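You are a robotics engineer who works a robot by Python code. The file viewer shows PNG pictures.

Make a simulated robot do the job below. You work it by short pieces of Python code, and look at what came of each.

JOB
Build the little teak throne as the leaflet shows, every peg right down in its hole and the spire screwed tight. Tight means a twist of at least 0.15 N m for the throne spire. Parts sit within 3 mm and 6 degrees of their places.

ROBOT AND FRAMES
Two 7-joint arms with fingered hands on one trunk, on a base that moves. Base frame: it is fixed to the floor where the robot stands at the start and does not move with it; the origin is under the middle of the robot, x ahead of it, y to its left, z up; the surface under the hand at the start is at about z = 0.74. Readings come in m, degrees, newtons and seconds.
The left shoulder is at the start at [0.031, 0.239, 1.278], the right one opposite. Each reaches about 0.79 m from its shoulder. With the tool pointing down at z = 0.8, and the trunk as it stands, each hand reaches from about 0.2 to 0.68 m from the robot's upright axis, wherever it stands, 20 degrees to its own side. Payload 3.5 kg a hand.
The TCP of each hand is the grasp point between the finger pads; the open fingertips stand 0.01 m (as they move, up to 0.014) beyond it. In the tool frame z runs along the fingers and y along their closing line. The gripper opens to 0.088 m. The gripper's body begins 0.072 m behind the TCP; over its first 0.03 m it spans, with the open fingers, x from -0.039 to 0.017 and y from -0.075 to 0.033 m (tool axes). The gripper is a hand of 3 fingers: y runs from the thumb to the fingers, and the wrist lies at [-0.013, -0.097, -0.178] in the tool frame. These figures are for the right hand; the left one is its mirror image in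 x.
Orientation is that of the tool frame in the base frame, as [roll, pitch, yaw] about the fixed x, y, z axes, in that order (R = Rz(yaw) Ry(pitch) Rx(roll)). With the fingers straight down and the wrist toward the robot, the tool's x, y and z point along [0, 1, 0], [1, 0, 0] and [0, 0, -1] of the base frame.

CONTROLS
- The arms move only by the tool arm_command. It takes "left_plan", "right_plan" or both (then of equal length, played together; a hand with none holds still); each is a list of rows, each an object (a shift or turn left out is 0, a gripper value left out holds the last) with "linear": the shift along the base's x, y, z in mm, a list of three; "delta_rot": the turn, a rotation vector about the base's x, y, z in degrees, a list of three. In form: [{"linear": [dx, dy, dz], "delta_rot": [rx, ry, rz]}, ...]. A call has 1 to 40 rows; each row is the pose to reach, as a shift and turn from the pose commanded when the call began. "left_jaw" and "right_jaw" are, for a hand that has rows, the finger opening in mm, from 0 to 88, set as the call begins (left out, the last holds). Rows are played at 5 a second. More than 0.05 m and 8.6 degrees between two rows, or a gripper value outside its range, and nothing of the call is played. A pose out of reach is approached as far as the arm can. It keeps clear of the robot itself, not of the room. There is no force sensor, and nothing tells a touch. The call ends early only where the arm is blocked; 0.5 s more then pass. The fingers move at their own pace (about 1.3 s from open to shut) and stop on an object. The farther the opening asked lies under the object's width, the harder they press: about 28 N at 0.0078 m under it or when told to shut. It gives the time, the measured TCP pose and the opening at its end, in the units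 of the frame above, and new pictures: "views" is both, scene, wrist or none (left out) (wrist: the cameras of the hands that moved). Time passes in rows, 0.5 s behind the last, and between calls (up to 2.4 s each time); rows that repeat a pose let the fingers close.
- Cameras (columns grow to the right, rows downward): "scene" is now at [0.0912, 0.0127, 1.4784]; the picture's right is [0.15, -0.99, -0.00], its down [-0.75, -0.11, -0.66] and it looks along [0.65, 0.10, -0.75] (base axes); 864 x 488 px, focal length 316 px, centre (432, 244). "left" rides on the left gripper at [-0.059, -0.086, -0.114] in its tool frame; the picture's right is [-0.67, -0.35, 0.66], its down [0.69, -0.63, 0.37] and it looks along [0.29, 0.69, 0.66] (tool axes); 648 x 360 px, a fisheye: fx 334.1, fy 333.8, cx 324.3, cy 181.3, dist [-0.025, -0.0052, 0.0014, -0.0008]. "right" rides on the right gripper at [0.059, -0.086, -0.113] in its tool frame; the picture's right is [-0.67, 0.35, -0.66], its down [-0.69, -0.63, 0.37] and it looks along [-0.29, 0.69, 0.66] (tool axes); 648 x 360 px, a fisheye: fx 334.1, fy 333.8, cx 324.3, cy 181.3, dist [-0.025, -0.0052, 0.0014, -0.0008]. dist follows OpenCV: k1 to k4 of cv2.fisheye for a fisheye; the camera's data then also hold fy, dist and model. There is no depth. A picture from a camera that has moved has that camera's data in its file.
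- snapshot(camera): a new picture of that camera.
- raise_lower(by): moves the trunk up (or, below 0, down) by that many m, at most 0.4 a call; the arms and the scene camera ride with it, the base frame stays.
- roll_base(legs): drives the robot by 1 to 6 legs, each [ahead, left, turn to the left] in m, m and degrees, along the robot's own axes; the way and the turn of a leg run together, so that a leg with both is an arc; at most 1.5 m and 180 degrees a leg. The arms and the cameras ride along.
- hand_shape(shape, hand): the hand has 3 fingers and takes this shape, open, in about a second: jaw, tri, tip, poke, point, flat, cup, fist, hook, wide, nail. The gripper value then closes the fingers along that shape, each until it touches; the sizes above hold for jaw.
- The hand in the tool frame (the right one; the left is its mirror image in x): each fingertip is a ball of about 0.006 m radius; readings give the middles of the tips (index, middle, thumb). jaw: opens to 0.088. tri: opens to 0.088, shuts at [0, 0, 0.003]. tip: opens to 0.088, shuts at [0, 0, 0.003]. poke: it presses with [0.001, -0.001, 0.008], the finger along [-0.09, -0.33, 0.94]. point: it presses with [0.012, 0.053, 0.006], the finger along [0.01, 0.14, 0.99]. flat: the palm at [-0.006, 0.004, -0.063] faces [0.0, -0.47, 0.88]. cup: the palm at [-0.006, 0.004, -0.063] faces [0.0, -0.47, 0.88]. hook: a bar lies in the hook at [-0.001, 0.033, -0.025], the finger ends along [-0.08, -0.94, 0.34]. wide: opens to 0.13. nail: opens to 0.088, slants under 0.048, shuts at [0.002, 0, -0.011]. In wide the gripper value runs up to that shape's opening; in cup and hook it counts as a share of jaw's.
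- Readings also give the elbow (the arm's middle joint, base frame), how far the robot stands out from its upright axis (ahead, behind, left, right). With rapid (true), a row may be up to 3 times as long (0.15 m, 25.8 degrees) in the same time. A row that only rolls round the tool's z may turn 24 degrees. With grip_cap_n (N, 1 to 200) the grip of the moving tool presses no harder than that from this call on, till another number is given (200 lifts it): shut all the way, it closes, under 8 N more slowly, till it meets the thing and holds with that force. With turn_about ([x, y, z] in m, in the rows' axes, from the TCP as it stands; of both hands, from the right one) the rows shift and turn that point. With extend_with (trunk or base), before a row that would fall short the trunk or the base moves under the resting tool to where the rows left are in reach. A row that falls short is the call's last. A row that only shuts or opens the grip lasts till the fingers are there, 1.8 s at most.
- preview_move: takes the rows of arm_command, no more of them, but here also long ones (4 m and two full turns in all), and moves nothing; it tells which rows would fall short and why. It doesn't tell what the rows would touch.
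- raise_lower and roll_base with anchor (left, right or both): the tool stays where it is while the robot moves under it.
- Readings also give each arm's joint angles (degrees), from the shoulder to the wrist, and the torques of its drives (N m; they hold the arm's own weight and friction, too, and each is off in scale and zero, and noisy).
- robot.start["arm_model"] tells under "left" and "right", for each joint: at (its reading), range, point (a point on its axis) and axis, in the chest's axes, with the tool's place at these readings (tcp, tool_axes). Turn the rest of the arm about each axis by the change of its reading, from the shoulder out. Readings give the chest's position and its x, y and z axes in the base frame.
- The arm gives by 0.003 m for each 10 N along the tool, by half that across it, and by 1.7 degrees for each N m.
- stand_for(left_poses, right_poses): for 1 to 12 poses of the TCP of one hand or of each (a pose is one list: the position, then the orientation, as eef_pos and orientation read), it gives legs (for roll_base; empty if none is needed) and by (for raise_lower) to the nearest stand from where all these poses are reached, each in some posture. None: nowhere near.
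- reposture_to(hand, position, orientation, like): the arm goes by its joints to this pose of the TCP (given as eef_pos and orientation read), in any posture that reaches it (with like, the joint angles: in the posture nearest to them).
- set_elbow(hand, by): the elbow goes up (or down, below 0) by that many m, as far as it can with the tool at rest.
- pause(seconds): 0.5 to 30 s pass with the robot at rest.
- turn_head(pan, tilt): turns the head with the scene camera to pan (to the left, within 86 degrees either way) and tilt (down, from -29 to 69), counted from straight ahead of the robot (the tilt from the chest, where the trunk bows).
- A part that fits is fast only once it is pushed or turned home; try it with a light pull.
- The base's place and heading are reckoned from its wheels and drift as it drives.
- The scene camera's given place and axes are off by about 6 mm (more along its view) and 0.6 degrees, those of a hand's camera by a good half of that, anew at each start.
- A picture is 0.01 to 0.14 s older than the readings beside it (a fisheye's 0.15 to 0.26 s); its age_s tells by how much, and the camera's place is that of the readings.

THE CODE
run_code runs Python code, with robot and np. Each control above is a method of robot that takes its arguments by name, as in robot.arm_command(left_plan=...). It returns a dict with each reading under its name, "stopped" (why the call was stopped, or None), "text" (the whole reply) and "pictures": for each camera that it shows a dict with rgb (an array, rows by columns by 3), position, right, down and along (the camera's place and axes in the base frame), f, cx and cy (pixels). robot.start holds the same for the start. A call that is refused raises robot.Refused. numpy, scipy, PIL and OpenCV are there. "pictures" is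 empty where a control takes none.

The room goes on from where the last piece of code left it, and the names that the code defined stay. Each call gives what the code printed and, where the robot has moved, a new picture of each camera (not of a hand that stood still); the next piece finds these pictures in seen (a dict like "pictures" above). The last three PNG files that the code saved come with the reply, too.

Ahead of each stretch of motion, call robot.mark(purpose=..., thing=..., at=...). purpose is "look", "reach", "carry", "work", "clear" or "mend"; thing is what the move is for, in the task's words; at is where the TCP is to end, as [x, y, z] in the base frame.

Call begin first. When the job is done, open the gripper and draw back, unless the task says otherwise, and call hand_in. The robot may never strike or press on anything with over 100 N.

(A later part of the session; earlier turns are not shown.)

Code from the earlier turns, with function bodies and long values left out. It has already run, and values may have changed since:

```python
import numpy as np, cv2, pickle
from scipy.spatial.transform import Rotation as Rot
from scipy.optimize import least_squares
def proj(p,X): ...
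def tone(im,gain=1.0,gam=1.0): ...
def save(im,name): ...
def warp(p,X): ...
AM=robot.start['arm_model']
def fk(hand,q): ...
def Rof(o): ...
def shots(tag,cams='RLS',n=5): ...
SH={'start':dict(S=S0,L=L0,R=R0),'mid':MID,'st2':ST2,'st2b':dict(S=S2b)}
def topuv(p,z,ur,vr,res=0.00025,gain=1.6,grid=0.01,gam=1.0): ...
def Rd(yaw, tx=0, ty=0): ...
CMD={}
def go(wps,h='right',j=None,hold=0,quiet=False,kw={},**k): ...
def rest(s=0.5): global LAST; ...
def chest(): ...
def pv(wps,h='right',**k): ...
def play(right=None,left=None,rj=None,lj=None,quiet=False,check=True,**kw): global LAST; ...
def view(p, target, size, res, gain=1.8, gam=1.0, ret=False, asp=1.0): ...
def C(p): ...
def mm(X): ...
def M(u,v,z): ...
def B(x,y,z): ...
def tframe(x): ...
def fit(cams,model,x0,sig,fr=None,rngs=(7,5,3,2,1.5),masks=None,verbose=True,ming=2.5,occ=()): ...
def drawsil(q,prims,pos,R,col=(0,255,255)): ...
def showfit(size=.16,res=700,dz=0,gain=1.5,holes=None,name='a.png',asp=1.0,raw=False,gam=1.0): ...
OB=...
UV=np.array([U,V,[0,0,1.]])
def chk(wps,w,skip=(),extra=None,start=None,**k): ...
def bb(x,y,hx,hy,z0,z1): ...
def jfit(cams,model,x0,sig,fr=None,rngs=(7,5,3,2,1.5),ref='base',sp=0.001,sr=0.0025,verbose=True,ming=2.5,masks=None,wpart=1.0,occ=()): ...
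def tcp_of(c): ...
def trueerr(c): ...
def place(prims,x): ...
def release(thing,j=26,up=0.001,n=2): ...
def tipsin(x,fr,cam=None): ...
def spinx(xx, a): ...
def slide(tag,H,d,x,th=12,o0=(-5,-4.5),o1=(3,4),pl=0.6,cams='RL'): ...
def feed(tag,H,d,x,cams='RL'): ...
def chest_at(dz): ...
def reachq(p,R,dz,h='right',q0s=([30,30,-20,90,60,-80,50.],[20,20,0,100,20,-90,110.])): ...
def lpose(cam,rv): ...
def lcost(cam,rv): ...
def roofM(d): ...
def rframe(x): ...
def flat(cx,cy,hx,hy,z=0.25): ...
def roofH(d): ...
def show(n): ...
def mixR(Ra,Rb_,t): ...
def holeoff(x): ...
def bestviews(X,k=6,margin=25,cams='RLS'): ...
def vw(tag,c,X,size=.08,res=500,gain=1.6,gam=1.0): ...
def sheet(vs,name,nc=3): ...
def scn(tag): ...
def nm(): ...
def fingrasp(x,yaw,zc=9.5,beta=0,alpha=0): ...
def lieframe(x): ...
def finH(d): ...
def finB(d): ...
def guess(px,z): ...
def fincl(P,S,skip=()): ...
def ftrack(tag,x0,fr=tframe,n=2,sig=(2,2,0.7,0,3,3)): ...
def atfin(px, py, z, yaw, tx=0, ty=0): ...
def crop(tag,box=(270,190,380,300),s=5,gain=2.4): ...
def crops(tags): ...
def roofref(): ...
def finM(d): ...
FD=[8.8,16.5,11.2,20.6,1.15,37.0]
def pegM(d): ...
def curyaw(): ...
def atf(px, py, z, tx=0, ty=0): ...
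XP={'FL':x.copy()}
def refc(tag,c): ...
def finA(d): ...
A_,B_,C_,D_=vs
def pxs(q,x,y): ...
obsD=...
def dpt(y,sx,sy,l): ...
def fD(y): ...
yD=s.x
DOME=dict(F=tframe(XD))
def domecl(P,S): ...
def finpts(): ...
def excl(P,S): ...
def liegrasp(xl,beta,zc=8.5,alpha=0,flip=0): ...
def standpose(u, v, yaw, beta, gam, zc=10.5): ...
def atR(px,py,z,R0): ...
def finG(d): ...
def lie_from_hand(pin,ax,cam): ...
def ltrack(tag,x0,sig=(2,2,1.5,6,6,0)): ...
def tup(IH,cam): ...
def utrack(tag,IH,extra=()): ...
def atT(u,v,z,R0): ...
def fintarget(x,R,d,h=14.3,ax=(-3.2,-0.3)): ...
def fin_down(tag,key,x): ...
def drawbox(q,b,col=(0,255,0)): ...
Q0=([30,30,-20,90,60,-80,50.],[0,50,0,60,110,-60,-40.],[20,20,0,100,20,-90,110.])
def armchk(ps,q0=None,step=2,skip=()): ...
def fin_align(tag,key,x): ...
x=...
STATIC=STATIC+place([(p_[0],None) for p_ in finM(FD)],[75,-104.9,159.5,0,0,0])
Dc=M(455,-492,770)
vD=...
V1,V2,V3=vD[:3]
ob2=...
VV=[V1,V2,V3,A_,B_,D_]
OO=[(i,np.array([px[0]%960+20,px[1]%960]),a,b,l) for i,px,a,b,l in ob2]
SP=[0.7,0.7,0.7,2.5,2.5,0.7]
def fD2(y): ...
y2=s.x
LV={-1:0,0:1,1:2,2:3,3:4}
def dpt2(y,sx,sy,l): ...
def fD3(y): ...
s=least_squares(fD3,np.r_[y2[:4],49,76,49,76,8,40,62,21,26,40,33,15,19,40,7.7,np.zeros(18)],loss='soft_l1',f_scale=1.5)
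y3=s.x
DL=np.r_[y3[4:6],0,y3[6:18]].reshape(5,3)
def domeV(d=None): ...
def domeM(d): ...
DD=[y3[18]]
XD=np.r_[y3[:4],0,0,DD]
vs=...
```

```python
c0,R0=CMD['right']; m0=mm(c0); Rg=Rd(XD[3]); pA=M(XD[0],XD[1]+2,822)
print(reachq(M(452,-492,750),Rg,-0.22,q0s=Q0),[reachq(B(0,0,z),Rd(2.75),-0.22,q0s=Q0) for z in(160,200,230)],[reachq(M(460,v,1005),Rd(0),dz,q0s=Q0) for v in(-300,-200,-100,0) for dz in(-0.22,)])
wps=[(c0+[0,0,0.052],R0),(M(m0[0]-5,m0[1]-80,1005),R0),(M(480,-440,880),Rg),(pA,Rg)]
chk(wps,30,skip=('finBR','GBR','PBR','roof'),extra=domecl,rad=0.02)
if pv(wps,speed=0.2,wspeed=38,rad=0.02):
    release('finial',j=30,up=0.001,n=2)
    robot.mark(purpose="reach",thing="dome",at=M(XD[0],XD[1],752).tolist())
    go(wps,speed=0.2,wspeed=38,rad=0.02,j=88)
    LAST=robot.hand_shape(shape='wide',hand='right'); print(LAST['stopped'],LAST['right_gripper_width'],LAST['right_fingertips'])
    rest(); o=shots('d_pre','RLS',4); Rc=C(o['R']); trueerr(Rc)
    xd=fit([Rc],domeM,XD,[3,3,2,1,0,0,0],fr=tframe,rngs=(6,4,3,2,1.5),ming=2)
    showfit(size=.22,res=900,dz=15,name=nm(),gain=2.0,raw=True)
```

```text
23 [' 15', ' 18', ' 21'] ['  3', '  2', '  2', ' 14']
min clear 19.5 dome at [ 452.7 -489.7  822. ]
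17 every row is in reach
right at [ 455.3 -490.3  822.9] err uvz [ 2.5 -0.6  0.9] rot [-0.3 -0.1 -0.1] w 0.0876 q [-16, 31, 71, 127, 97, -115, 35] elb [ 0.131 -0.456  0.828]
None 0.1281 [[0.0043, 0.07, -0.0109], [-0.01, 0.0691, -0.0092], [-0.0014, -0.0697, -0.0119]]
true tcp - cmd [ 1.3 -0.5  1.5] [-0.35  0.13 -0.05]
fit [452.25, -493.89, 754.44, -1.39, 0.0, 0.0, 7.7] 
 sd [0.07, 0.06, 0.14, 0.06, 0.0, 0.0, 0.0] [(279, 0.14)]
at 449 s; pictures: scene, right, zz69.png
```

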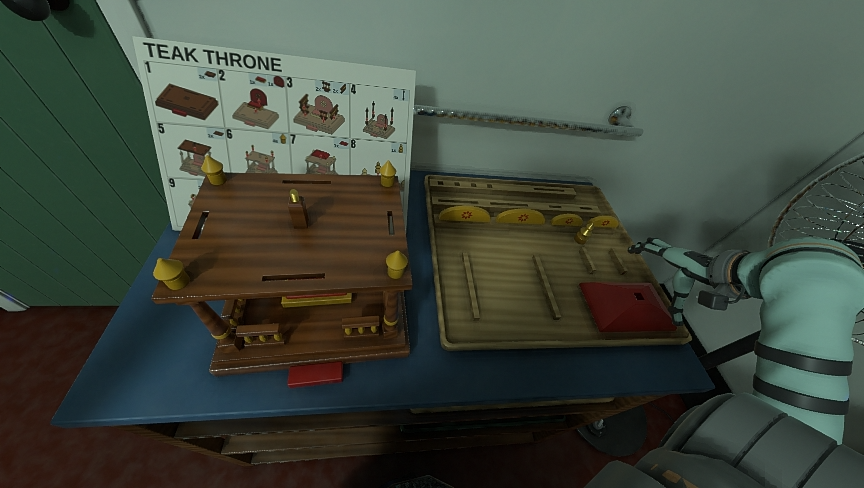

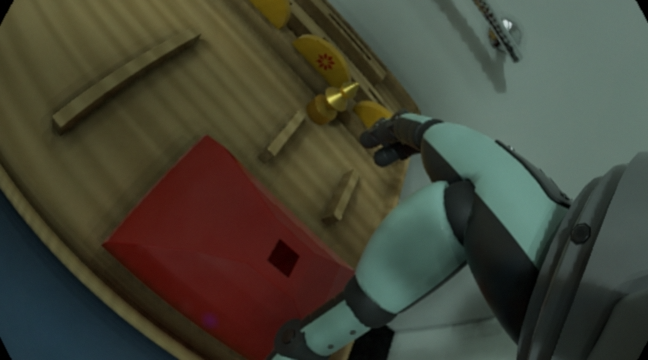

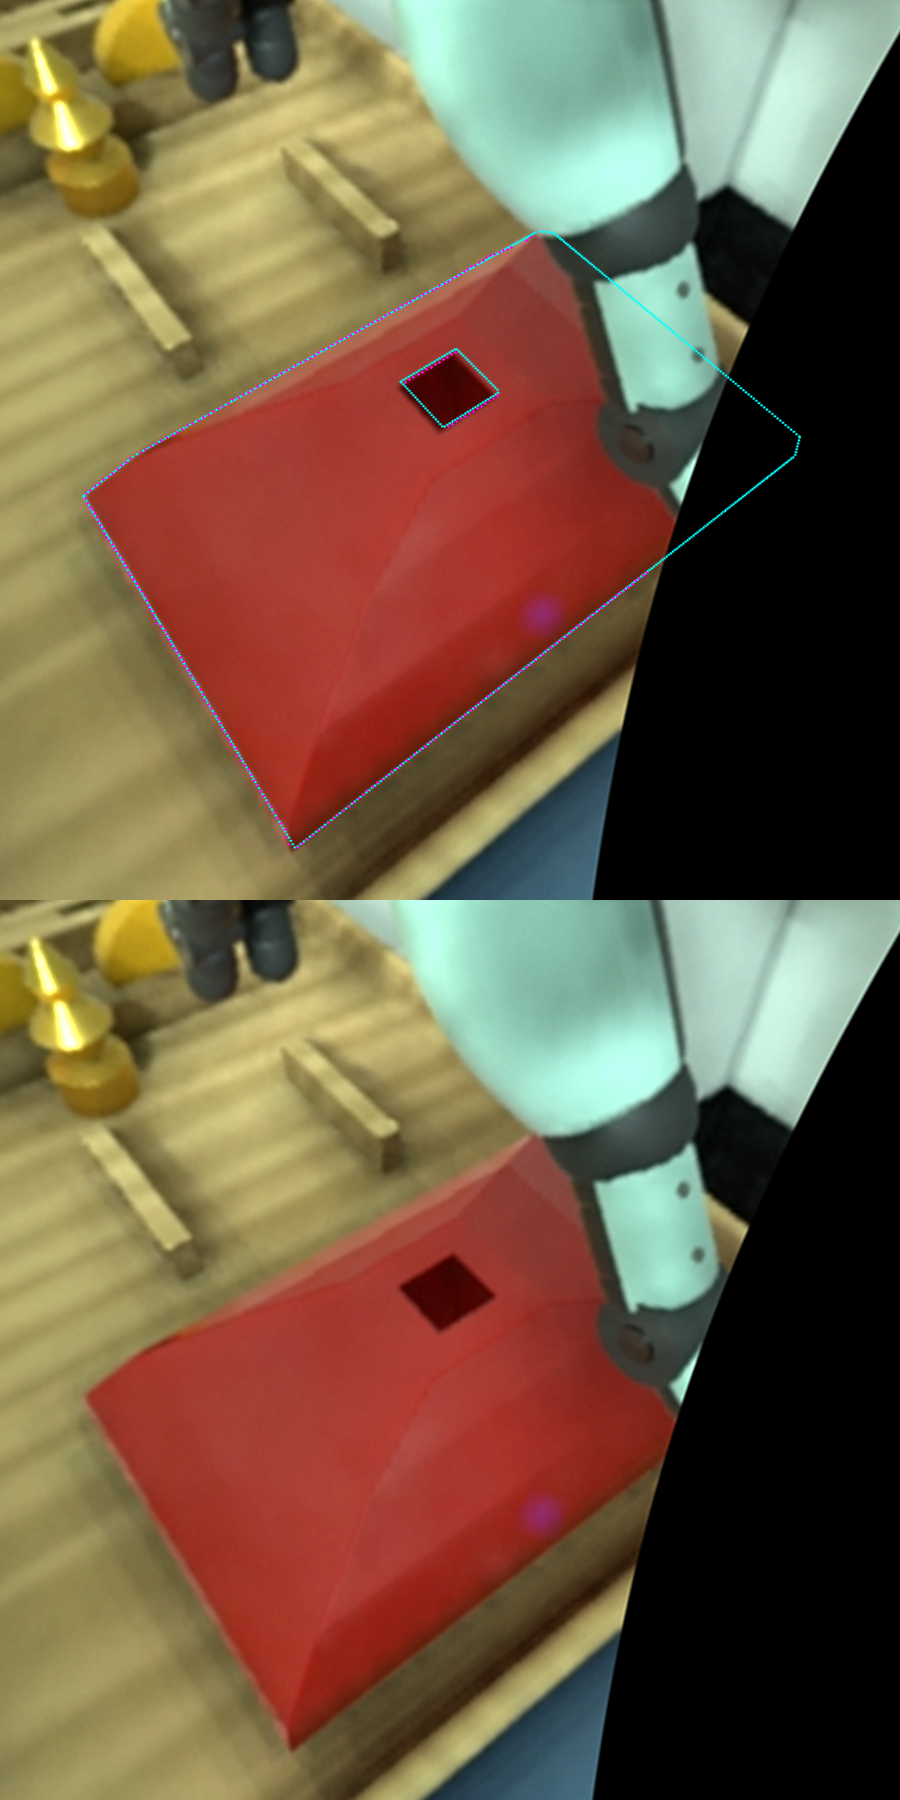

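```python
V7=view(Rc,tframe(xd)[0]+[0,0,0.015],.22,900,gain=2.0,ret=True); VV=VV[:6]+[V7]; SP=SP[:6]+[0.7]
OO=[o_ for o_ in OO if o_[0]<6]+[(6,np.array(px,float),a,b,l) for px,a,b,l in [((86,495),1,1,0),((291,850),-1,1,-1),((135,457),1,1,1),((399,386),1,1,'h'),((455,353),1,-1,'h'),((496,395),-1,-1,'h'),((440,433),-1,1,'h'),((432,481),-1,1,3),((548,405),-1,-1,3),((318,738),-1,1,1),((537,233),1,-1,1)]]
def fD3(y):
    D=y[19:].reshape(-1,3); out=[]
    for i,px,a,b,l in OO: out.append((proj(VV[i],(dpt2(y,a,b,l)+D[i]/1000)[None])[0]-px)/VV[i]['f']*330/0.5)
    return np.r_[np.concatenate(out),(D/np.array(SP)[:,None]).ravel()]
s=least_squares(fD3,np.r_[y3,0,0,0],loss='soft_l1',f_scale=1.5); y4=s.x
DL=np.r_[y4[4:6],0,y4[6:18]].reshape(5,3); print(y4[:4].round(2),'\n',DL.round(1),y4[18].round(2),y4[19:].reshape(-1,3).round(1)[[0,1,2,5,6]])
def domeF(d):
    L=np.r_[d[:2],0,d[2:14]].reshape(5,3); V=np.array([[a*hx,b*hy,z] for hx,hy,z in L for a in(-1,1) for b in(-1,1)])/1000
    return [(V,'r'),(flat(0,0,d[14],d[14],L[4,2]+0.2),'k')]
cams=[C(SH[t]['R']) for t in('d_pre','f3_a','f3_u','f3_pre','f2_up2','f1_g2')]
xd=jfit(cams,domeF,np.r_[y4[:4],0,0,y4[4:19]],[2,2,2,1,0,0]+[.7]*14+[.3],fr=tframe,ref=None,sp=0.001,sr=0.002,rngs=(4,3,2,1.5,1.5),ming=2)
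print(np.r_[xd[6:8],0,xd[8:20]].reshape(5,3).round(1))
```

```text
[ 452.64 -492.02  753.     -1.6 ] 
 [[49.3 77.5  0. ]
 [47.9 76.2  8.3]
 [40.  61.9 22.3]
 [26.8 39.6 33.3]
 [15.7 16.  40.1]] 7.7 [[ 0.4  0.6  0.2]
 [ 0.2  0.2 -0.3]
 [-0.5  0.   0. ]
 [-0.   0.1 -0.1]
 [ 0.2 -1.4  0.1]]
fit [452.76, -492.57, 753.24, -1.39, 0.0, 0.0, 49.27, 76.85, 48.72, 76.06, 8.36, 40.44, 61.81, 22.79, 26.76, 39.6, 33.32, 15.74, 15.96, 40.05, 7.75] 
 sd [0.43, 0.44, 0.73, 0.06, 0.0, 0.0, 0.18, 0.26, 0.23, 0.35, 0.45, 0.33, 0.49, 0.45, 0.7, 0.7, 0.7, 0.7, 0.7, 0.36, 0.04]
   right [-0.1 -0.5 -0.3  1.1  0.1  1.3] (306, 0.11) []
   right [-0.6  0.3 -0.2 -1.1  0.  -1.9] (368, 0.11) []
   right [-0.4  0.  -0.2  1.1  0.4 -0.4] (246, 0.13) []
   right [ 0.2 -0.   0.2 -0.4  0.3  0.3] (128, 0.08) []
   right [-0.1 -0.  -0.   0.   0.1  0. ] (56, 0.11) []
   right [ 0.3 -0.4  0.2  0.2  0.2 -0. ] (30, 0.13) []
[[49.3 76.8  0. ]
 [48.7 76.1  8.4]
 [40.4 61.8 22.8]
 [26.8 39.6 33.3]
 [15.7 16.  40.1]]
at 449 s; pictures: none, as the robot has not moved
```

```python
DL=np.r_[xd[6:8],0,xd[8:20]].reshape(5,3); DD=[7.75]; XD=np.r_[xd[:6],DD]; DOME['F']=tframe(XD)
xd1=fit([Rc],domeM,XD,[3,3,0.5,1,0,0,0],fr=tframe,rngs=(4,3,2,1.5),ming=2)
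Rg=Rd(-1.4); pg=M(xd1[0],xd1[1],753.3+3.8)-Rg@np.array([-2.0,-0.6,0])/1000-M(1.3,-0.5,1.2); print(mm(pg))
t0=LAST['right_joint torques']
go([(pg+[0,0,0.03],Rg),(pg,Rg)],j=109,speed=0.06,rad=0.01,acc=0.15); rest(); o=shots('d_g','RS',4); Rc=C(o['R']); trueerr(Rc)
xd2=fit([Rc],domeM,xd1,[3,3,1,1,0,0,0],fr=tframe,rngs=(6,4,3,2,1.5),ming=2); print(LAST['right_gripper_width'],LAST['right_fingertips'],t0,LAST['right_joint torques']); tipsin(xd2,tframe,Rc)
showfit(size=.2,res=900,dz=15,name=nm(),gain=2.0,raw=True)
```

```text
fit [452.47, -493.27, 752.88, -1.35, 0.0, 0.0, 7.75] 
 sd [0.07, 0.05, 0.11, 0.06, 0.0, 0.0, 0.0] [(307, 0.12)]
[ 451.8 -490.8  755.9]
right at [ 453.4 -490.4  760.4] err uvz [1.6 0.4 4.5] rot [-0.7  0.7 -0.1] w 0.1088 q [-10, 21, 68, 124, 86, -112, 23] elb [ 0.132 -0.412  0.789]
true tcp - cmd [1.9 0.9 4.5] [-0.37  1.09 -0.01]
fit [452.67, -492.04, 753.11, -1.25, 0.0, 0.0, 7.75] 
 sd [0.06, 0.03, 0.08, 0.05, 0.0, 0.0, 0.0] [(268, 0.17)]
0.1088 [[0.0053, 0.0599, -0.0043], [-0.0088, 0.061, -0.0027], [-0.0008, -0.061, -0.0055]] [-3.42, 7.87, 3.88, 2.51, 0.1, 0.3, 0.11] [-5.59, 3.25, 1.95, 0.92, -0.24, -0.7, -0.03]
tips in part frame [[61.0, 7.4, 10.4], [62.0, -6.8, 8.9], [-59.9, 1.6, 14.0]]
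at 451 s; pictures: scene, right, zz70.png
```

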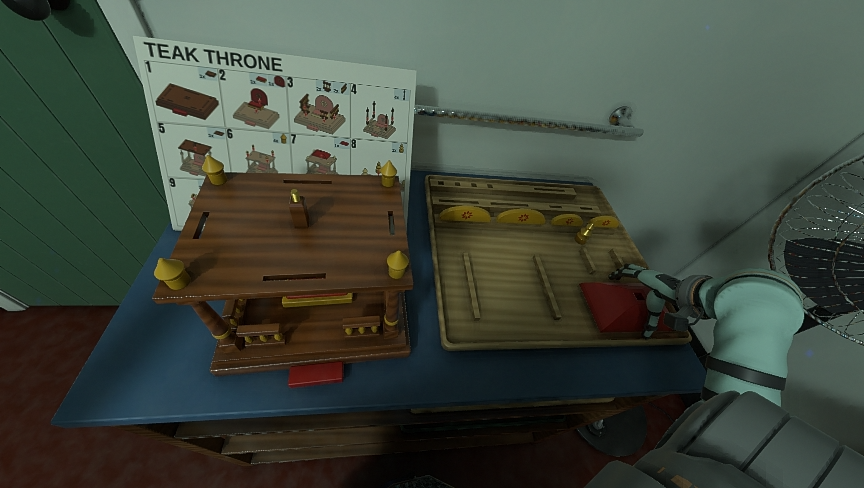

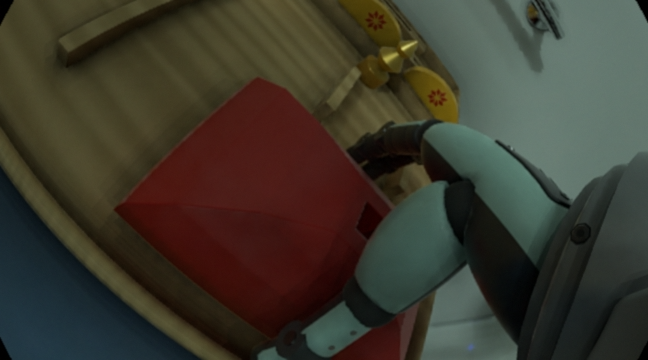

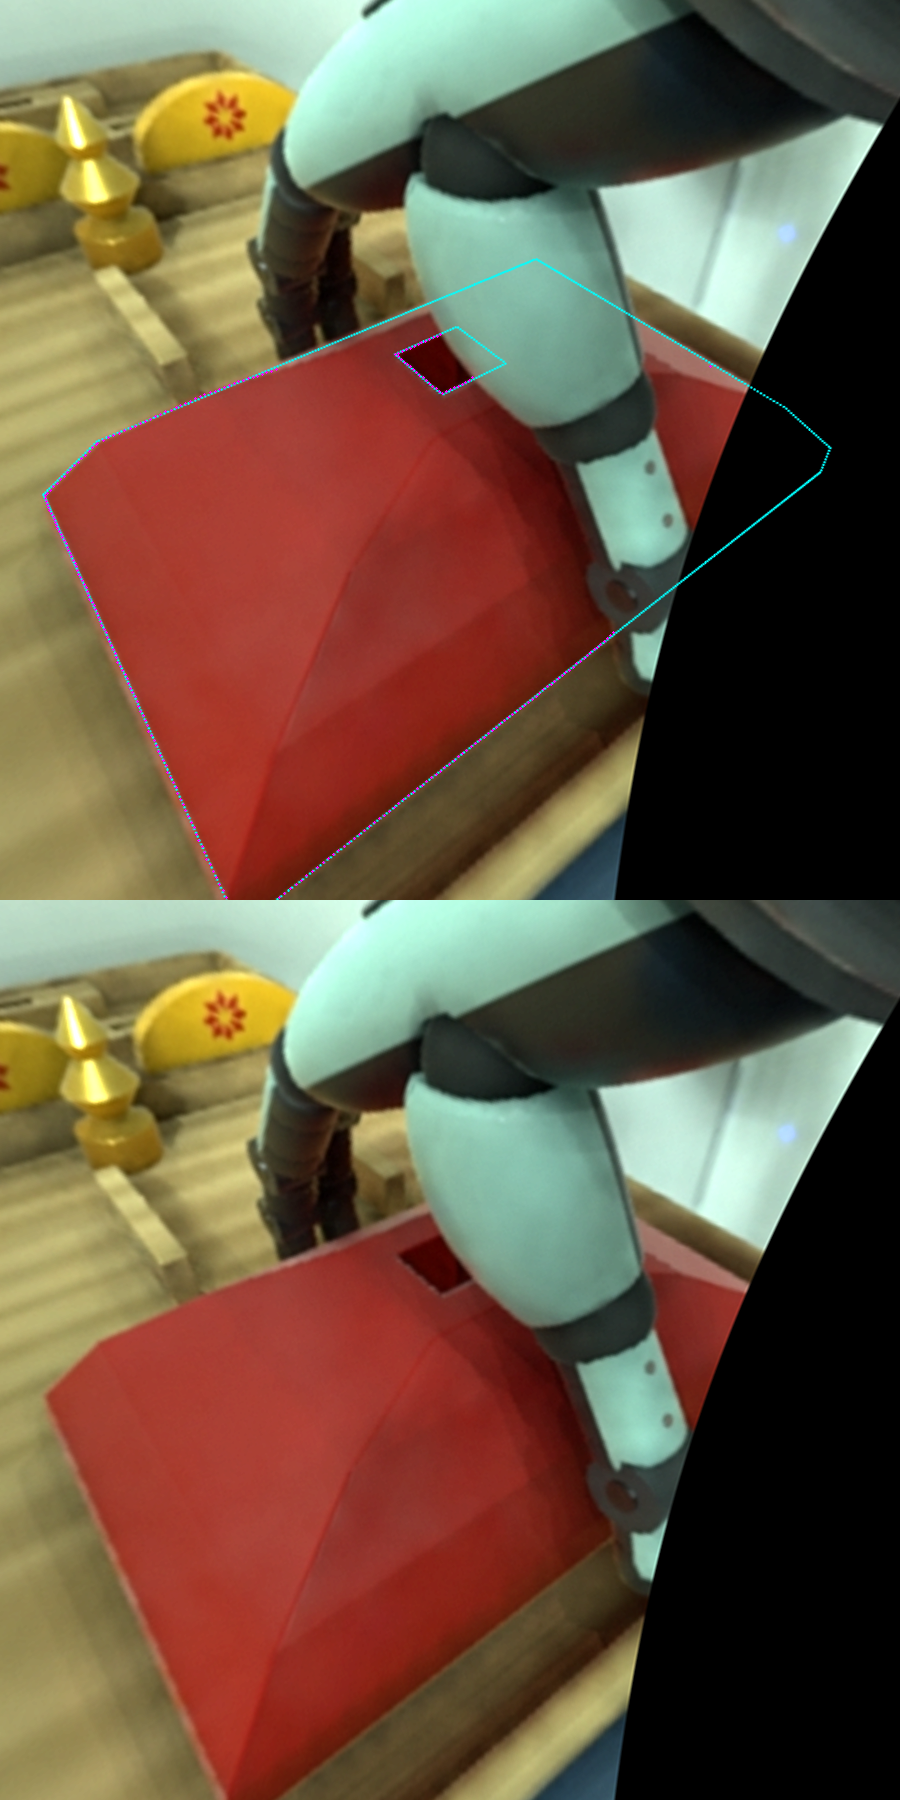

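```python
tC=LAST['right_joint torques']; oC=o
c0,R0=CMD['right']; robot.mark(purpose="mend",thing="dome",at=(c0+[0,0,0.005]).tolist())
play(right=[(c0+[0,0,0.003],R0),(c0+[0,0,0.005],R0)]); rest(); o=shots('d_g2','RS',5); Rc=C(o['R']); trueerr(Rc); print(tC,LAST['right_joint torques'],LAST['right_fingertips'])
xd2=fit([Rc],domeM,xd2,[3,3,1,1,0,0,0],fr=tframe,rngs=(4,3,2,1.5),ming=2); tipsin(xd2,tframe,Rc)
X0=M(450,-492,790)
sheet([view(C(oC['S']),X0,.2,950,gain=2.4),view(C(o['S']),X0,.2,950,gain=2.4),view(C(oC['R']),M(420,-492,785),.12,950,gain=2.4),view(Rc,M(420,-492,785),.12,950,gain=2.4)],nm(),2)
```

```text
right at [ 452.5 -490.4  761.5] err uvz [0.7 0.4 0.6] rot [-0.3  0.2 -0.2] w 0.1091 q [-10, 21, 69, 124, 87, -111, 23] elb [ 0.129 -0.408  0.786]
true tcp - cmd [ 0.7 -1.3  0.2] [-0.23  0.37 -0.08]
[-5.59, 3.25, 1.95, 0.92, -0.24, -0.7, -0.03] [-3.04, 7.16, 3.37, 3.39, 0.13, 0.32, 0.14] [[0.0053, 0.0599, -0.0043], [-0.0088, 0.061, -0.0027], [0.0009, -0.0604, -0.005]]
fit [452.11, -493.38, 752.07, -1.29, 0.0, 0.0, 7.75] 
 sd [0.06, 0.03, 0.08, 0.05, 0.0, 0.0, 0.0] [(272, 0.14)]
tips in part frame [[60.4, 6.4, 13.0], [61.4, -7.7, 11.4], [-59.9, 2.4, 14.4]]
at 452 s; pictures: scene, zz71.png
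```

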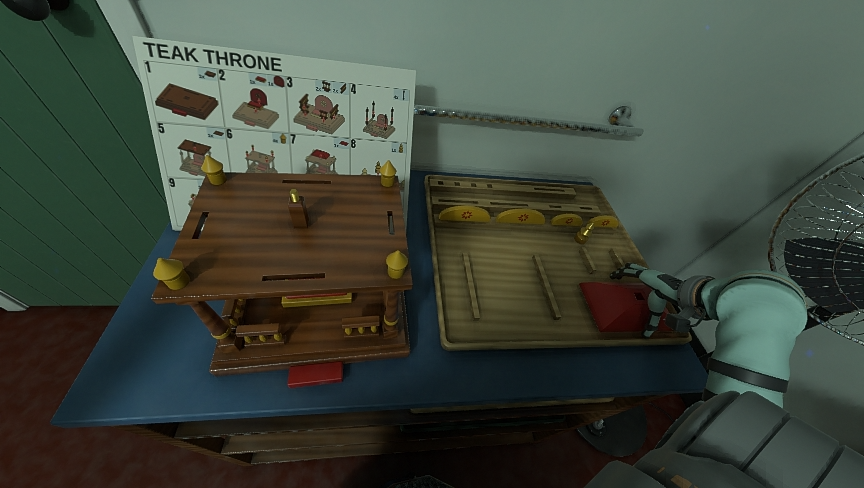

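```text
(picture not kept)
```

```python
import glob, inspect
import types
fs=[(k,v) for k,v in globals().items() if isinstance(v,types.FunctionType) and v.__module__ in ('__main__',None,'builtins')]
out=[]
for k,v in fs:
    try: out.append(k+str(inspect.signature(v)))
    except: out.append(k)
print(len(out)); print('; '.join(o[:110] for o in out))
```

```text
237
crop(tag, box=(270, 190, 380, 300), s=5, gain=2.4); camR(p); proj(p, X); ray(p, uv); onz(p, uv, z); tri(obs); tone(im, gain=1.0, gam=1.0); save(im, name); warp(p, X); top(p, z, xr, yr, res=0.0005, gain=1.6, grid=0.02, gam=1.0); cA(x, y); cB(x, y); uv(X); plane(p, a, b); W(u, v, z); pose(u, v, z, yaw=0); fk(hand, q); Rof(o); ik(hand, pos, R, cp, cR, q0, w=0.0005); stand(u, v, hd, dz, bow); keep(r, tag); snap(cam, tag); avg(cam, tag, n=6); leaf(p, a0, a1, c0, c1, n); rd(r); shots(tag, cams='RLS', n=5); topuv(p, z, ur, vr, res=0.00025, gain=1.6, grid=0.01, gam=1.0); Rd(yaw, tx=0, ty=0); meas(h, r=None); sync(h); path(p0, R0, wps, speed=0.16, wspeed=35, rad=0.03, n=None, acc=0.5); rows(h, poses); report(h); play(right=None, left=None, rj=None, lj=None, quiet=False, check=True, **kw); go(wps, h='right', j=None, hold=0, quiet=False, kw={}, **k); prev(wps, h='right', **k); rest(s=0.5); chest(); myik(h, p, R, q0=None); vcam(h, p, R); score(c, pts); pv(wps, h='right', **k); _play(right=None, left=None, rj=None, lj=None, quiet=False, **kw); view(p, target, size, res, gain=1.8, gam=1.0, ret=False, asp=1.0); frame(u, v, z, yaw, tu=0, tv=0); rect(cx, cy, hx, hy, z=0, pol=1, chan='gray'); base_edges(g); roof_edges(g); corr(p, d); chan(p, c); find_edges(p, E, pos, R, rng=3.0, step=2.5, mask=None, ming=2.0, trim=1.5); edge_res(p, E, pos, R, ob); draw(q, E, pos, R, col=(0, 255, 255)); coarse(p, E, pos, R, rng=8, mask=None);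 shiftcam(p, at, d); pmask(p); local_fit(p, E, pos, R, docoarse=True, rngs=(4, 3, 2, 1.5), mask='auto'); drift(p, d); bundle(OBS, G, BP, RP, sp=0.0004, sr=0.001, x0=None, verbose=True); C(p); CB(t, c); grid(q, step=100); quad(vs, name='a.png'); mm(X); T3(*obs); M(u, v, z); box(cx, cy, hx, hy, z0, z1, chan='gray'); tips(q, h='right', r=None); grip(j, h='right', n=1, **kw); B(x, y, z); CBase(p, extra=None, docoarse=False, E=None, verbose=True); bframe(x); tframe(x); bx(cx, cy, hx, hy, z0, z1); bedges(b); hidden(X, c, boxes, eps=0.0002); handmask(p, dil=3); cedges(p, E, pos, R, boxes=(), rng=3, step=2.5, mask=None, ming=4.0, trim=2.5); fitpart(cams, model, x0, sig, fr=None, rngs=(4, 3, 2, 1.5, 1.5), masks=None, verbose=True, ming=4.0); drawvis(q, E, boxes, pos, R, col=(0, 255, 255)); showfit(size=0.16, res=700, dz=0, gain=1.5, holes=None, name='a.png', asp=1.0, raw=False, gam=1.0); seatM(d); rbox(cx, cy, hx, hy, z0, z1, r=0.3); lathe(prof, cx=0, cy=0, n=24); silh(Vs, cl); hid2(X, c, eqs, eps=0.00015); sil_samples(p, prims, pos, R, step=2.0, occ=()); sil_obs(p, prims, pos, R, rng, mask, ming, occ=()); sil_res(p, prims, pos, R, ob); fit(cams, model, x0, sig, fr=None, rngs=(7, 5, 3, 2, 1.5), masks=None, verbose=True, ming=2.5, occ=()); drawsil(q, prims, pos, R, col=(0, 255, 255)); hold(x, fr=None); at(*x, fr=None); CR(p); plate(ht, hw, zs, zt, n=16); flower(x, zc, R, ch); backM(d); toolplane(c, xoff, res=0.00025, yr=(-0.13, 0.07), zr=(-0.14, 0.02)); handsph(w); dbox(P, b, yaw=-1.35); ub(u, v, hu, hv, z0, z1, yaw=-1.35); dist_all(P, skip=()); clear(p, R, w, skip=(), extra=None, all=False); Rb(yaw, beta, alpha=0); dplate(P); exb(P, S); chk(wps, w, skip=(), extra=None, start=None, **k); Rp(psi, beta=86, roll=0); exb2(P, S); creep(H, deg); backM2(d); shift(a, b, box); tierM(d); bluemask(c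); bb(x, y, hx, hy, z0, z1); worldeq(prims, pos, R); jfit(cams, model, x0, sig, fr=None, rngs=(7, 5, 3, 2, 1.5), ref='base', sp=0.001, sr=0.0025, verbose=True, min; slim(p); HMK(c, mk); railM(d, n=6, ct='t'); tcp_of(c); trueerr(c); pick(pos, R, e, cap=12, speed=0.06, via=None, thing='', j=None); gridpts(hx, hy, z0, z1, st=8); chkp(wps, pts, w=10, skip=(), trim=(0.028, 0.022), start=None, **k); railA(d); look(tag, model, x0, dims, cams='RLS', sig=(3, 3, 3, 3, 3, 4), n=4, **k); hole_obs(p, E, Fr, occ); _edge_res(p, E, pos, R, ob); srM(d); place(prims, x); grasp_pose(x, gp, rv=(3.5, 0, 2), fr=None, tip=(0, -1, 3)); srA(d); trunk(by, anchor='both'); release(thing, j=26, up=0.001, n=2); lerp(a, b, t); tipoff(x, tg, tab); insert(tag, model, dims, tg, x, tab, thing, cams='RL', press=2.0, gap=2.6, first=True, need=1.4, mdown=None, t; _dist_all(P, skip=()); pilM(d, ct='t', peg=False); _colmask(p, dil=3); geomask(p, infl=5); barM(d); armclear(p, R, skip=(), q0=None); pilpose(c, gz, psi, beta, alpha=0, dz=0); ikq(p, R, q0=None, ch=None); pgrasp(k, psi, beta=86, roll=0, gz=112, deep=0.5); lift_rows(x, lean=2.2, top=19); carry_wps(x, tg, vias); Tb(u, v, z, yaw); toB(X); lyframe(x); pilA(d); capgrasp(F, beta, zc=139.1, depth=0.0, side=0.0, alpha=0, spin=0); tipsin(x, fr, cam=None); ly(*a); chk2(ps, pts, w, skip=()); sqpeg(h, L, ch=1.5, cw=1.0); pilP(d, obs=False); pilQ(d); pilD(d); inhand(x, cam, fr=None); relshift(t0, t1, boxes); blob(t, box); tiltR(d, th); pegx(h, d, th, off, pl, yaw=0, L=None); pegstate(x, h, L=None); addpillar(name, hx, hy); rackOB(k); rgrasp(k, beta=55, phi=6, depth=-1.5, side=0, zc=139.3); leave_to_rack(k, skipn, vias); rackref(ks, empt); rackshot(tag, k, ks, empt, x0, sig=(0.5, 0.5, 1, 4, 2, 2)); unrack(k); spinx(xx, a); dip(tag, H, d, x, o0, o1); feed(tag, H,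 d, x, cams='RL'); arrive(tag, H, d, rws, x0); slide(tag, H, d, x, th=12, o0=(-5, -4.5), o1=(3, 4), pl=0.6, cams='RL'); chest_at(dz); reachq(p, R, dz, h='right', q0s=([30, 30, -20, 90, 60, -80, 50.0], [20, 20, 0, 100, 20, -90, 110.0])); nm(); lpose(cam, rv); lcost(cam, rv); roofM(d); rframe(x); flat(cx, cy, hx, hy, z=0.25); roofH(d); show(n); mixR(Ra, Rb_, t); holeoff(x); bestviews(X, k=6, margin=25, cams='RLS'); vw(tag, c, X, size=0.08, res=500, gain=1.6, gam=1.0); sheet(vs, name, nc=3); finM(d); scn(tag); fingrasp(x, yaw, zc=9.5, beta=0, alpha=0); fincl(P, S, skip=()); fintarget(x, R, d, h=14.3, ax=(-3.2, -0.3)); lieframe(x); finH(d); finB(d); guess(px, z); finpts(); ftrack(tag, x0, fr=<function tframe at 0x7feff58e82c0>, n=2, sig=(2, 2, 0.7, 0, 3, 3)); atfin(px, py, z, yaw, tx=0, ty=0); crops(tags); roofref(); pegM(d); curyaw(); atf(px, py, z, tx=0, ty=0); refc(tag, c); finA(d); pxs(q, x, y); dpt(y, sx, sy, l); fD(y); domeV(d=None); domeM(d); domecl(P, S); excl(P, S); liegrasp(xl, beta, zc=8.5, alpha=0, flip=0); standpose(u, v, yaw, beta, gam, zc=10.5); ltrack(tag, x0, sig=(2, 2, 1.5, 6, 6, 0)); atR(px, py, z, R0); finG(d); lie_from_hand(pin, ax, cam); tup(IH, cam); utrack(tag, IH, extra=()); atT(u, v, z, R0); fin_down(tag, key, x); drawbox(q, b, col=(0, 255, 0)); armchk(ps, q0=None, step=2, skip=()); fin_align(tag, key, x); fD2(y); dpt2(y, sx, sy, l); fD3(y); domeF(d)
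at 452 s; pictures: none, as the robot has not moved
```

```python
o=shots('d_now','RLS',4)
save(tone(o['R']['rgb'],1.5),nm())
X=M(452.6,-492.6,770)
sheet([vw('d_now','R',X,.26,640),vw('d_now','S',X,.3,640),vw('d_now','L',X,.3,640)],nm(),3)
print([k for k in SH.keys() if k.startswith('d')])
print(sorted(glob.glob('*.png'))[-10:])
```

```text
['d_pre', 'd_g', 'd_g2', 'd_now']
['zz67.png', 'zz68.png', 'zz69.png', 'zz7.png', 'zz70.png', 'zz71.png', 'zz72.png', 'zz73.png', 'zz8.png', 'zz9.png']
at 452 s; pictures: zz72.png, zz73.png
```

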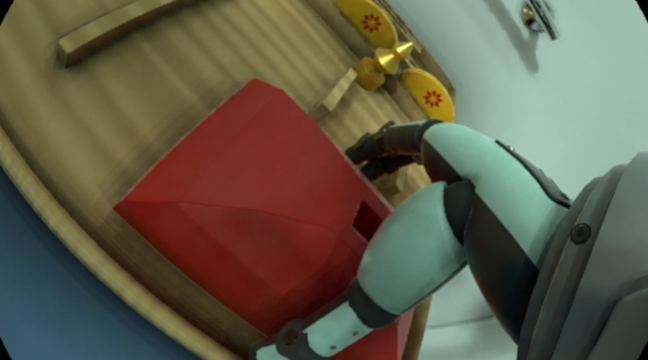

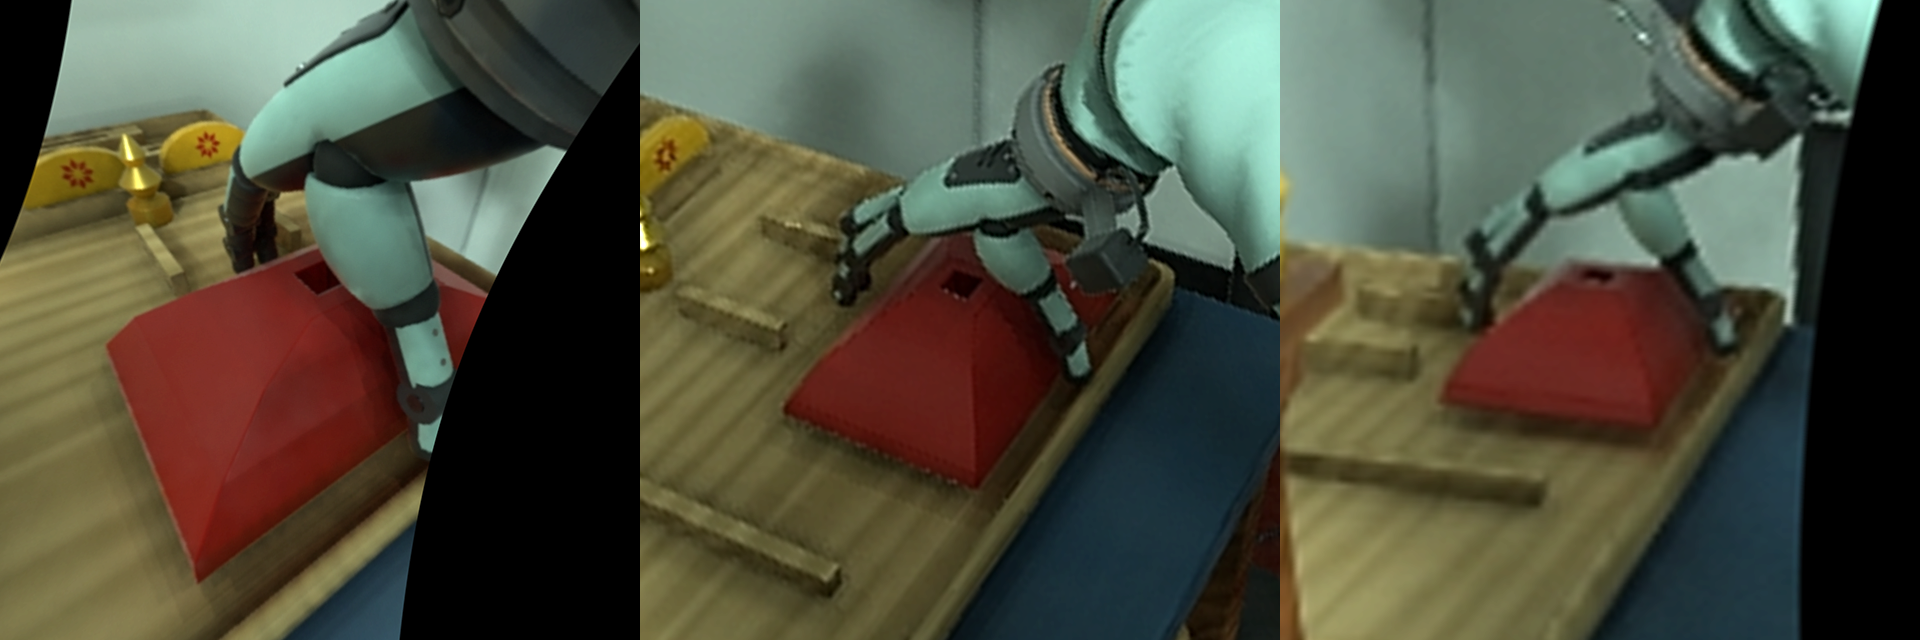

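```python
cL=C(SH['d_now']['L']); cS=C(SH['d_now']['S']); cR=C(SH['d_now']['R'])
print(mm(cL['position']),mm(cS['position']),mm(cR['position']))
for c in (cL,cS,cR):
    x=fit([c],domeM,XD,[3,3,2,2,0,0,0],fr=tframe,rngs=(5,3,2,1.5))
trueerr(cR)
```

```text
[ 221.6  328.  1075.7] [ 211.1  -20.1 1230.4] [ 366.4 -427.7  874.9]
fit [451.9, -492.26, 751.5, -2.67, 0.0, 0.0, 7.75] 
 sd [1.32, 2.35, 1.01, 1.02, 0.0, 0.0, 0.0] [(53, 0.3)]
fit [452.07, -492.95, 751.89, -1.28, 0.0, 0.0, 7.75] 
 sd [0.61, 1.09, 1.23, 0.26, 0.0, 0.0, 0.0] [(93, 0.12)]
fit [452.1, -493.37, 752.05, -1.31, 0.0, 0.0, 7.75] 
 sd [0.06, 0.03, 0.08, 0.05, 0.0, 0.0, 0.0] [(270, 0.16)]
true tcp - cmd [ 0.7 -1.3  0.2] [-0.23  0.37 -0.08]
at 452 s; pictures: none, as the robot has not moved
```

```python
def tplane(c,xoff,p,R,res=0.0002,yr=(-0.09,0.09),zr=(-0.10,0.025),prof=None,gain=1.8):
    ys=np.arange(yr[1],yr[0],-res); zs=np.arange(zr[0],zr[1],res)
    X=p+xoff*R[:,0]+ys[None,:,None]*R[:,1]+zs[:,None,None]*R[:,2]
    im=tone(warp(c,X),gain).copy()
    f=lambda y,z:(int(round((yr[1]-y)/res)),int(round((z-zr[0])/res)))
    for y in np.arange(-0.08,0.081,0.01):
        cv2.putText(im,'%.0f'%(y*1000),(f(y,0)[0]-12,im.shape[0]-4),0,0.35,(0,255,255),1)
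        for z in np.arange(-0.09,0.021,0.01):
            cv2.circle(im,f(y,z),1,(0,255,255),-1); cv2.putText(im,'%.0f'%(z*1000),(0,f(y,z)[1]+4),0,0.35,(0,255,255),1)
    if prof is not None:
        Q=(prof-p)@R; cv2.polylines(im,[np.array([f(a[1],a[2]) for a in Q])],True,(255,255,0),1,cv2.LINE_AA)
    for t in LAST['right_fingertips']: cv2.circle(im,f(t[1],t[2]),int(0.006/res),(255,0,255),1)
    return im
pD,RD=tframe(xd2)
prof=np.array([pD+RD@np.array([s*a,0,z])/1000 for s,L in((1,DL),(-1,DL[::-1])) for a,b,z in L])
pt,Rt=tcp_of(cR)
sheet([tplane(cL,0,pt,Rt,prof=prof),tplane(cS,0,pt,Rt,prof=prof)],nm(),2)
sheet([tplane(cR,0,pt,Rt,prof=prof)],nm(),1)
```

```text
at 452 s; pictures: zz74.png, zz75.png
```

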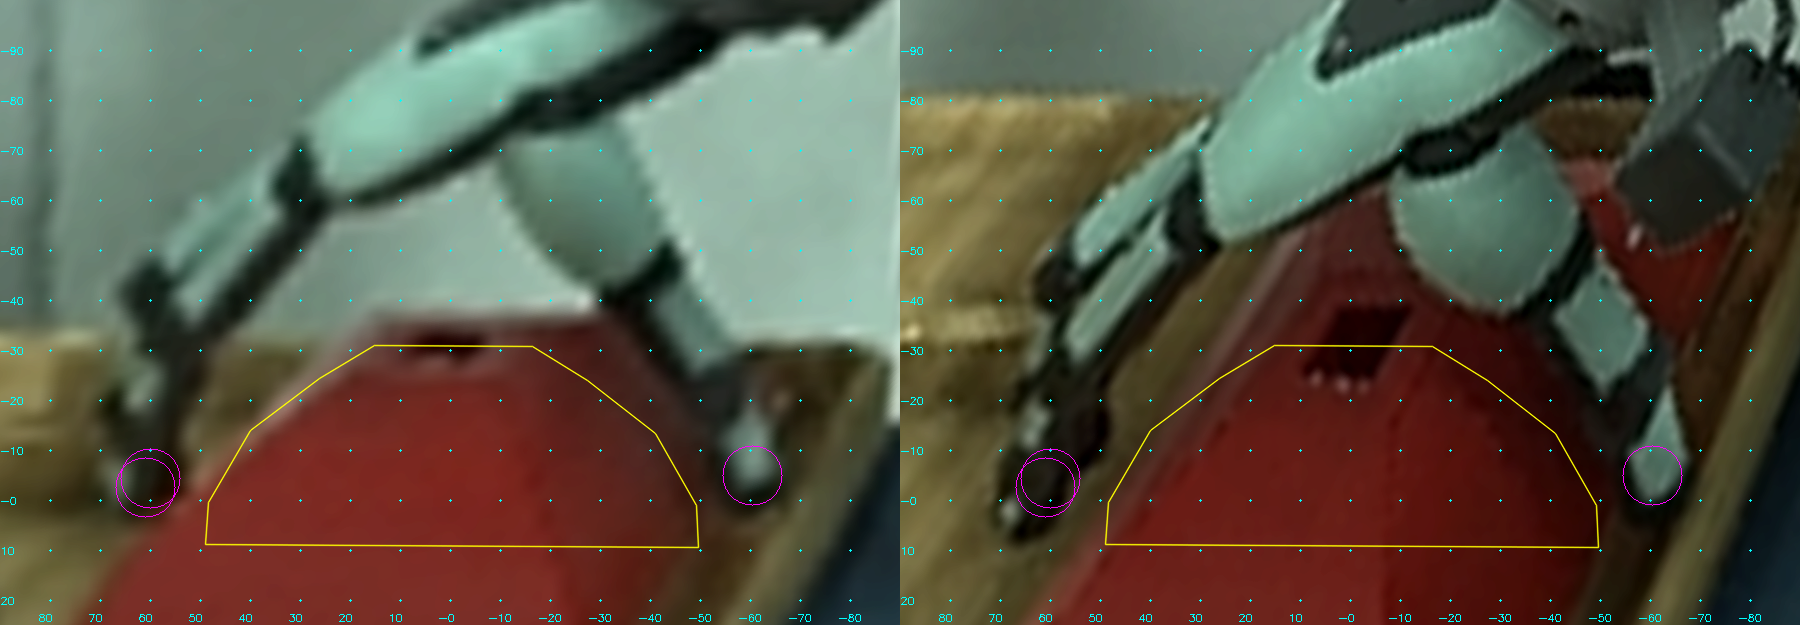

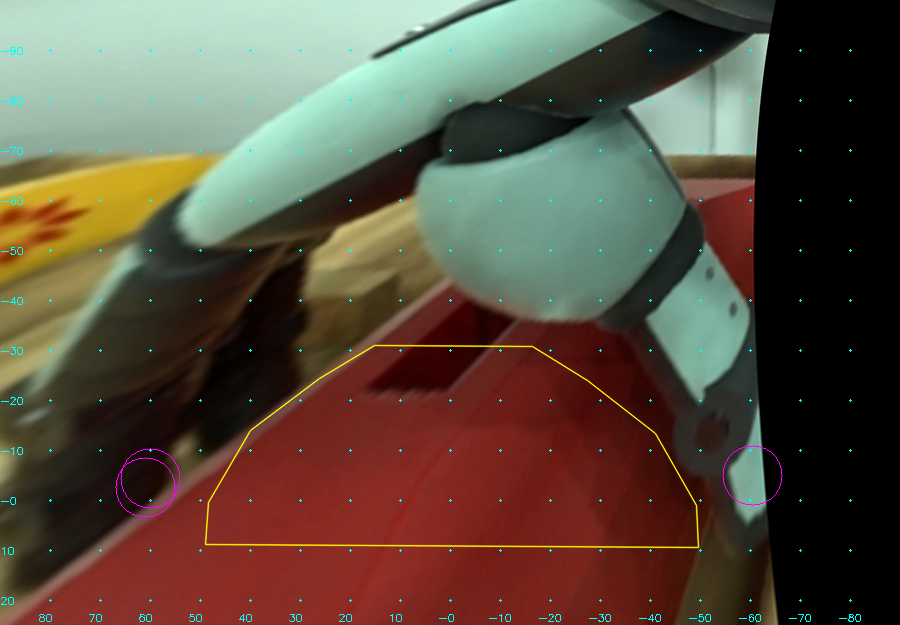

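```python
for t in ['d_pre','d_g','d_g2','d_now']:
    r=SH[t]['R']['rd']; print(t,{k:r[k] for k in r if k.startswith('right') and k not in('right_shape',)})
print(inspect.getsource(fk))
```

```text
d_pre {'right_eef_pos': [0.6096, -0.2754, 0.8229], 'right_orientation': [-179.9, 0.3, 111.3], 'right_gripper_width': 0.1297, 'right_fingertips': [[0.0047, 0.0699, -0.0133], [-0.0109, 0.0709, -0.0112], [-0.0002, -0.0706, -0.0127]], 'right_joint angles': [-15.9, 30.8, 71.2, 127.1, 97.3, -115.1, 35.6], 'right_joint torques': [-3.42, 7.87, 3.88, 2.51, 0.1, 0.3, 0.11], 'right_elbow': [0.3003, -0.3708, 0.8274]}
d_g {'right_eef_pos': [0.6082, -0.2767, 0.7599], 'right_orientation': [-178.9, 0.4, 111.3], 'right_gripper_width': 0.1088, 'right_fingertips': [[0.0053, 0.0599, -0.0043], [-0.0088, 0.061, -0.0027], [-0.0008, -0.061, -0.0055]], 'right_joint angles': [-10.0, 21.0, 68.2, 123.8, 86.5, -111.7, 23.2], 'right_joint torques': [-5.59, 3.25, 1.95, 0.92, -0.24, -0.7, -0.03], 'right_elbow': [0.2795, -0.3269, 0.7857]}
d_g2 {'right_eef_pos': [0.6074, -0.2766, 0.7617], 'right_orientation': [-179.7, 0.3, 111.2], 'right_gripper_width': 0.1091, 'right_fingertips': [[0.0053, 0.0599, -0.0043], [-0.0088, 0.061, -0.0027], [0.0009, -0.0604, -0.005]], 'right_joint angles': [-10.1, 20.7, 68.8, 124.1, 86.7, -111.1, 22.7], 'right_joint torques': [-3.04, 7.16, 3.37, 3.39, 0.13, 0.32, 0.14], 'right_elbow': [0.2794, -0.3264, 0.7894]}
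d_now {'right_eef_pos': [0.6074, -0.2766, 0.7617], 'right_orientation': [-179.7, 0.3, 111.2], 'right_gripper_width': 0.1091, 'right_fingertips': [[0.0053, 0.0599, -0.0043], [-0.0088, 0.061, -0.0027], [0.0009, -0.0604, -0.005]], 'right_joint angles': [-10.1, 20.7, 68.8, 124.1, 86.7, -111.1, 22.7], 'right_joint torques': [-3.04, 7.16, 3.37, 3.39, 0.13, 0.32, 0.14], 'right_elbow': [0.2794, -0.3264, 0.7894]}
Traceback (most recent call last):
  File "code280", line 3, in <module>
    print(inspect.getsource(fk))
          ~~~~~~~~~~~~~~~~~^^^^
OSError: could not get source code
at 452 s; pictures: none, as the robot has not moved
```

```python
def jaxes(q,hand='right'):
    m=AM[hand]; R=np.eye(3); t=np.zeros(3); P=[];A=[]
    cp,cR_=chest()
    for i in range(7):
        a=np.array(m['axis'][i]); a/=np.linalg.norm(a); p=np.array(m['point'][i])
        P.append(cR_@(R@p+t)+cp); A.append(cR_@R@a)
        Ri=Rot.from_rotvec(a*np.radians(q[i]-m['at'][i])).as_matrix()
        t=R@(p-Ri@p)+t; R=R@Ri
    return np.array(P),np.array(A)
rg=SH['d_g']['R']['rd']; r2=SH['d_g2']['R']['rd']
dt=np.array(rg['right_joint torques'])-np.array(r2['right_joint torques'])
P_,A_=jaxes(np.array(rg['right_joint angles']))
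pg,Rg=np.array(rg['right_eef_pos']),Rof(rg['right_orientation'])
sg=np.array([.6,.6,.5,.5,.08,.08,.08])
for name,t in dict(thumbtip=(0,-61,0),thumbtip_out=(0,-66,-2),thumblink=(0,-45,-20),thenar=(0,-20,-40),fing=(0,60,2),centre=(0,0,-30)).items():
    X=pg+Rg@np.array(t)/1000; J=np.cross(A_,X-P_)
    F,res,_,_=np.linalg.lstsq(J/sg[:,None],-dt/sg,rcond=None); print(name,(UV@F).round(1),res.round(1),((J@F+dt)).round(2))
print(UV)
```

```text
thumbtip [ 4.4  0.2 10.8] [1.] [-0.55 -0.06 -0.01  0.03  0.01  0.02 -0.02]
thumbtip_out [ 4.7  0.2 10.9] [0.8] [-0.51 -0.   -0.05  0.02  0.01  0.02 -0.02]
thumblink [ 4.1  0.2 10.6] [1.4] [-0.61 -0.16  0.02  0.02  0.01  0.03 -0.03]
thenar [ 3.3  0.1 10. ] [2.7] [-0.72 -0.4   0.08 -0.04  0.    0.05 -0.05]
fing [ 0.6 -0.   7.8] [12.] [-1.18 -1.29  0.29 -0.25 -0.01  0.09 -0.1 ]
centre [2.4 0.  9.3] [4.9] [-0.87 -0.67  0.17 -0.09  0.    0.06 -0.07]
[[ 0.92186315  0.38751559  0.        ]
 [-0.38751559  0.92186315  0.        ]
 [ 0.          0.          1.        ]]
at 452 s; pictures: none, as the robot has not moved
```

```python
pt,Rt=tcp_of(cR); Xt=pt+Rt@np.array(LAST['right_fingertips'][2])
print(mm(Xt))
vs=[vw(t,c,Xt,.07,480,gain=2.2) for t in ('d_g','d_now') for c in 'SLR']
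sheet(vs,nm(),3)
vs=[]
for t,c in (('d_pre','R'),('d_now','R'),('d_now','S'),('d_pre','S')):
    vs.append(topuv(C(SH[t][c]),0.7625,(0.35,0.43),(-0.53,-0.40),res=0.00015,gain=2.0))
sheet(vs,nm(),2)
```

```text
[ 392.2 -489.6  766.5]
Traceback (most recent call last):
  File "code283", line 3, in <module>
    vs=[vw(t,c,Xt,.07,480,gain=2.2) for t in ('d_g','d_now') for c in 'SLR']
        ~~^^^^^^^^^^^^^^^^^^^^^^^^^
  File "code185", line 1, in vw
    def vw(tag,c,X,size=.08,res=500,gain=1.6,gam=1.0): return view(C(SH[tag][c]),X,size,res,gain=gain,gam=gam,ret=True)
                                                                     ~~~~~~~^^^
KeyError: 'L'
at 452 s; pictures: none, as the robot has not moved
```

```python
print({t:list(SH[t]) for t in ('d_pre','d_g','d_g2','d_now')})
vs=[vw(t,c,Xt,.07,480,gain=2.2) for t in ('d_g','d_now') for c in 'SLR' if c in SH[t]]
sheet(vs,nm(),3)
vs=[]
for t,c in (('d_pre','R'),('d_now','R'),('d_now','S'),('d_pre','S')):
    if c in SH[t]: vs.append(topuv(C(SH[t][c]),0.7625,(0.35,0.43),(-0.53,-0.40),res=0.00015,gain=2.0))
sheet(vs,nm(),2)
```

```text
{'d_pre': ['R', 'L', 'S'], 'd_g': ['R', 'S'], 'd_g2': ['R', 'S'], 'd_now': ['R', 'L', 'S']}
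at 452 s; pictures: zz76.png, zz77.png
```

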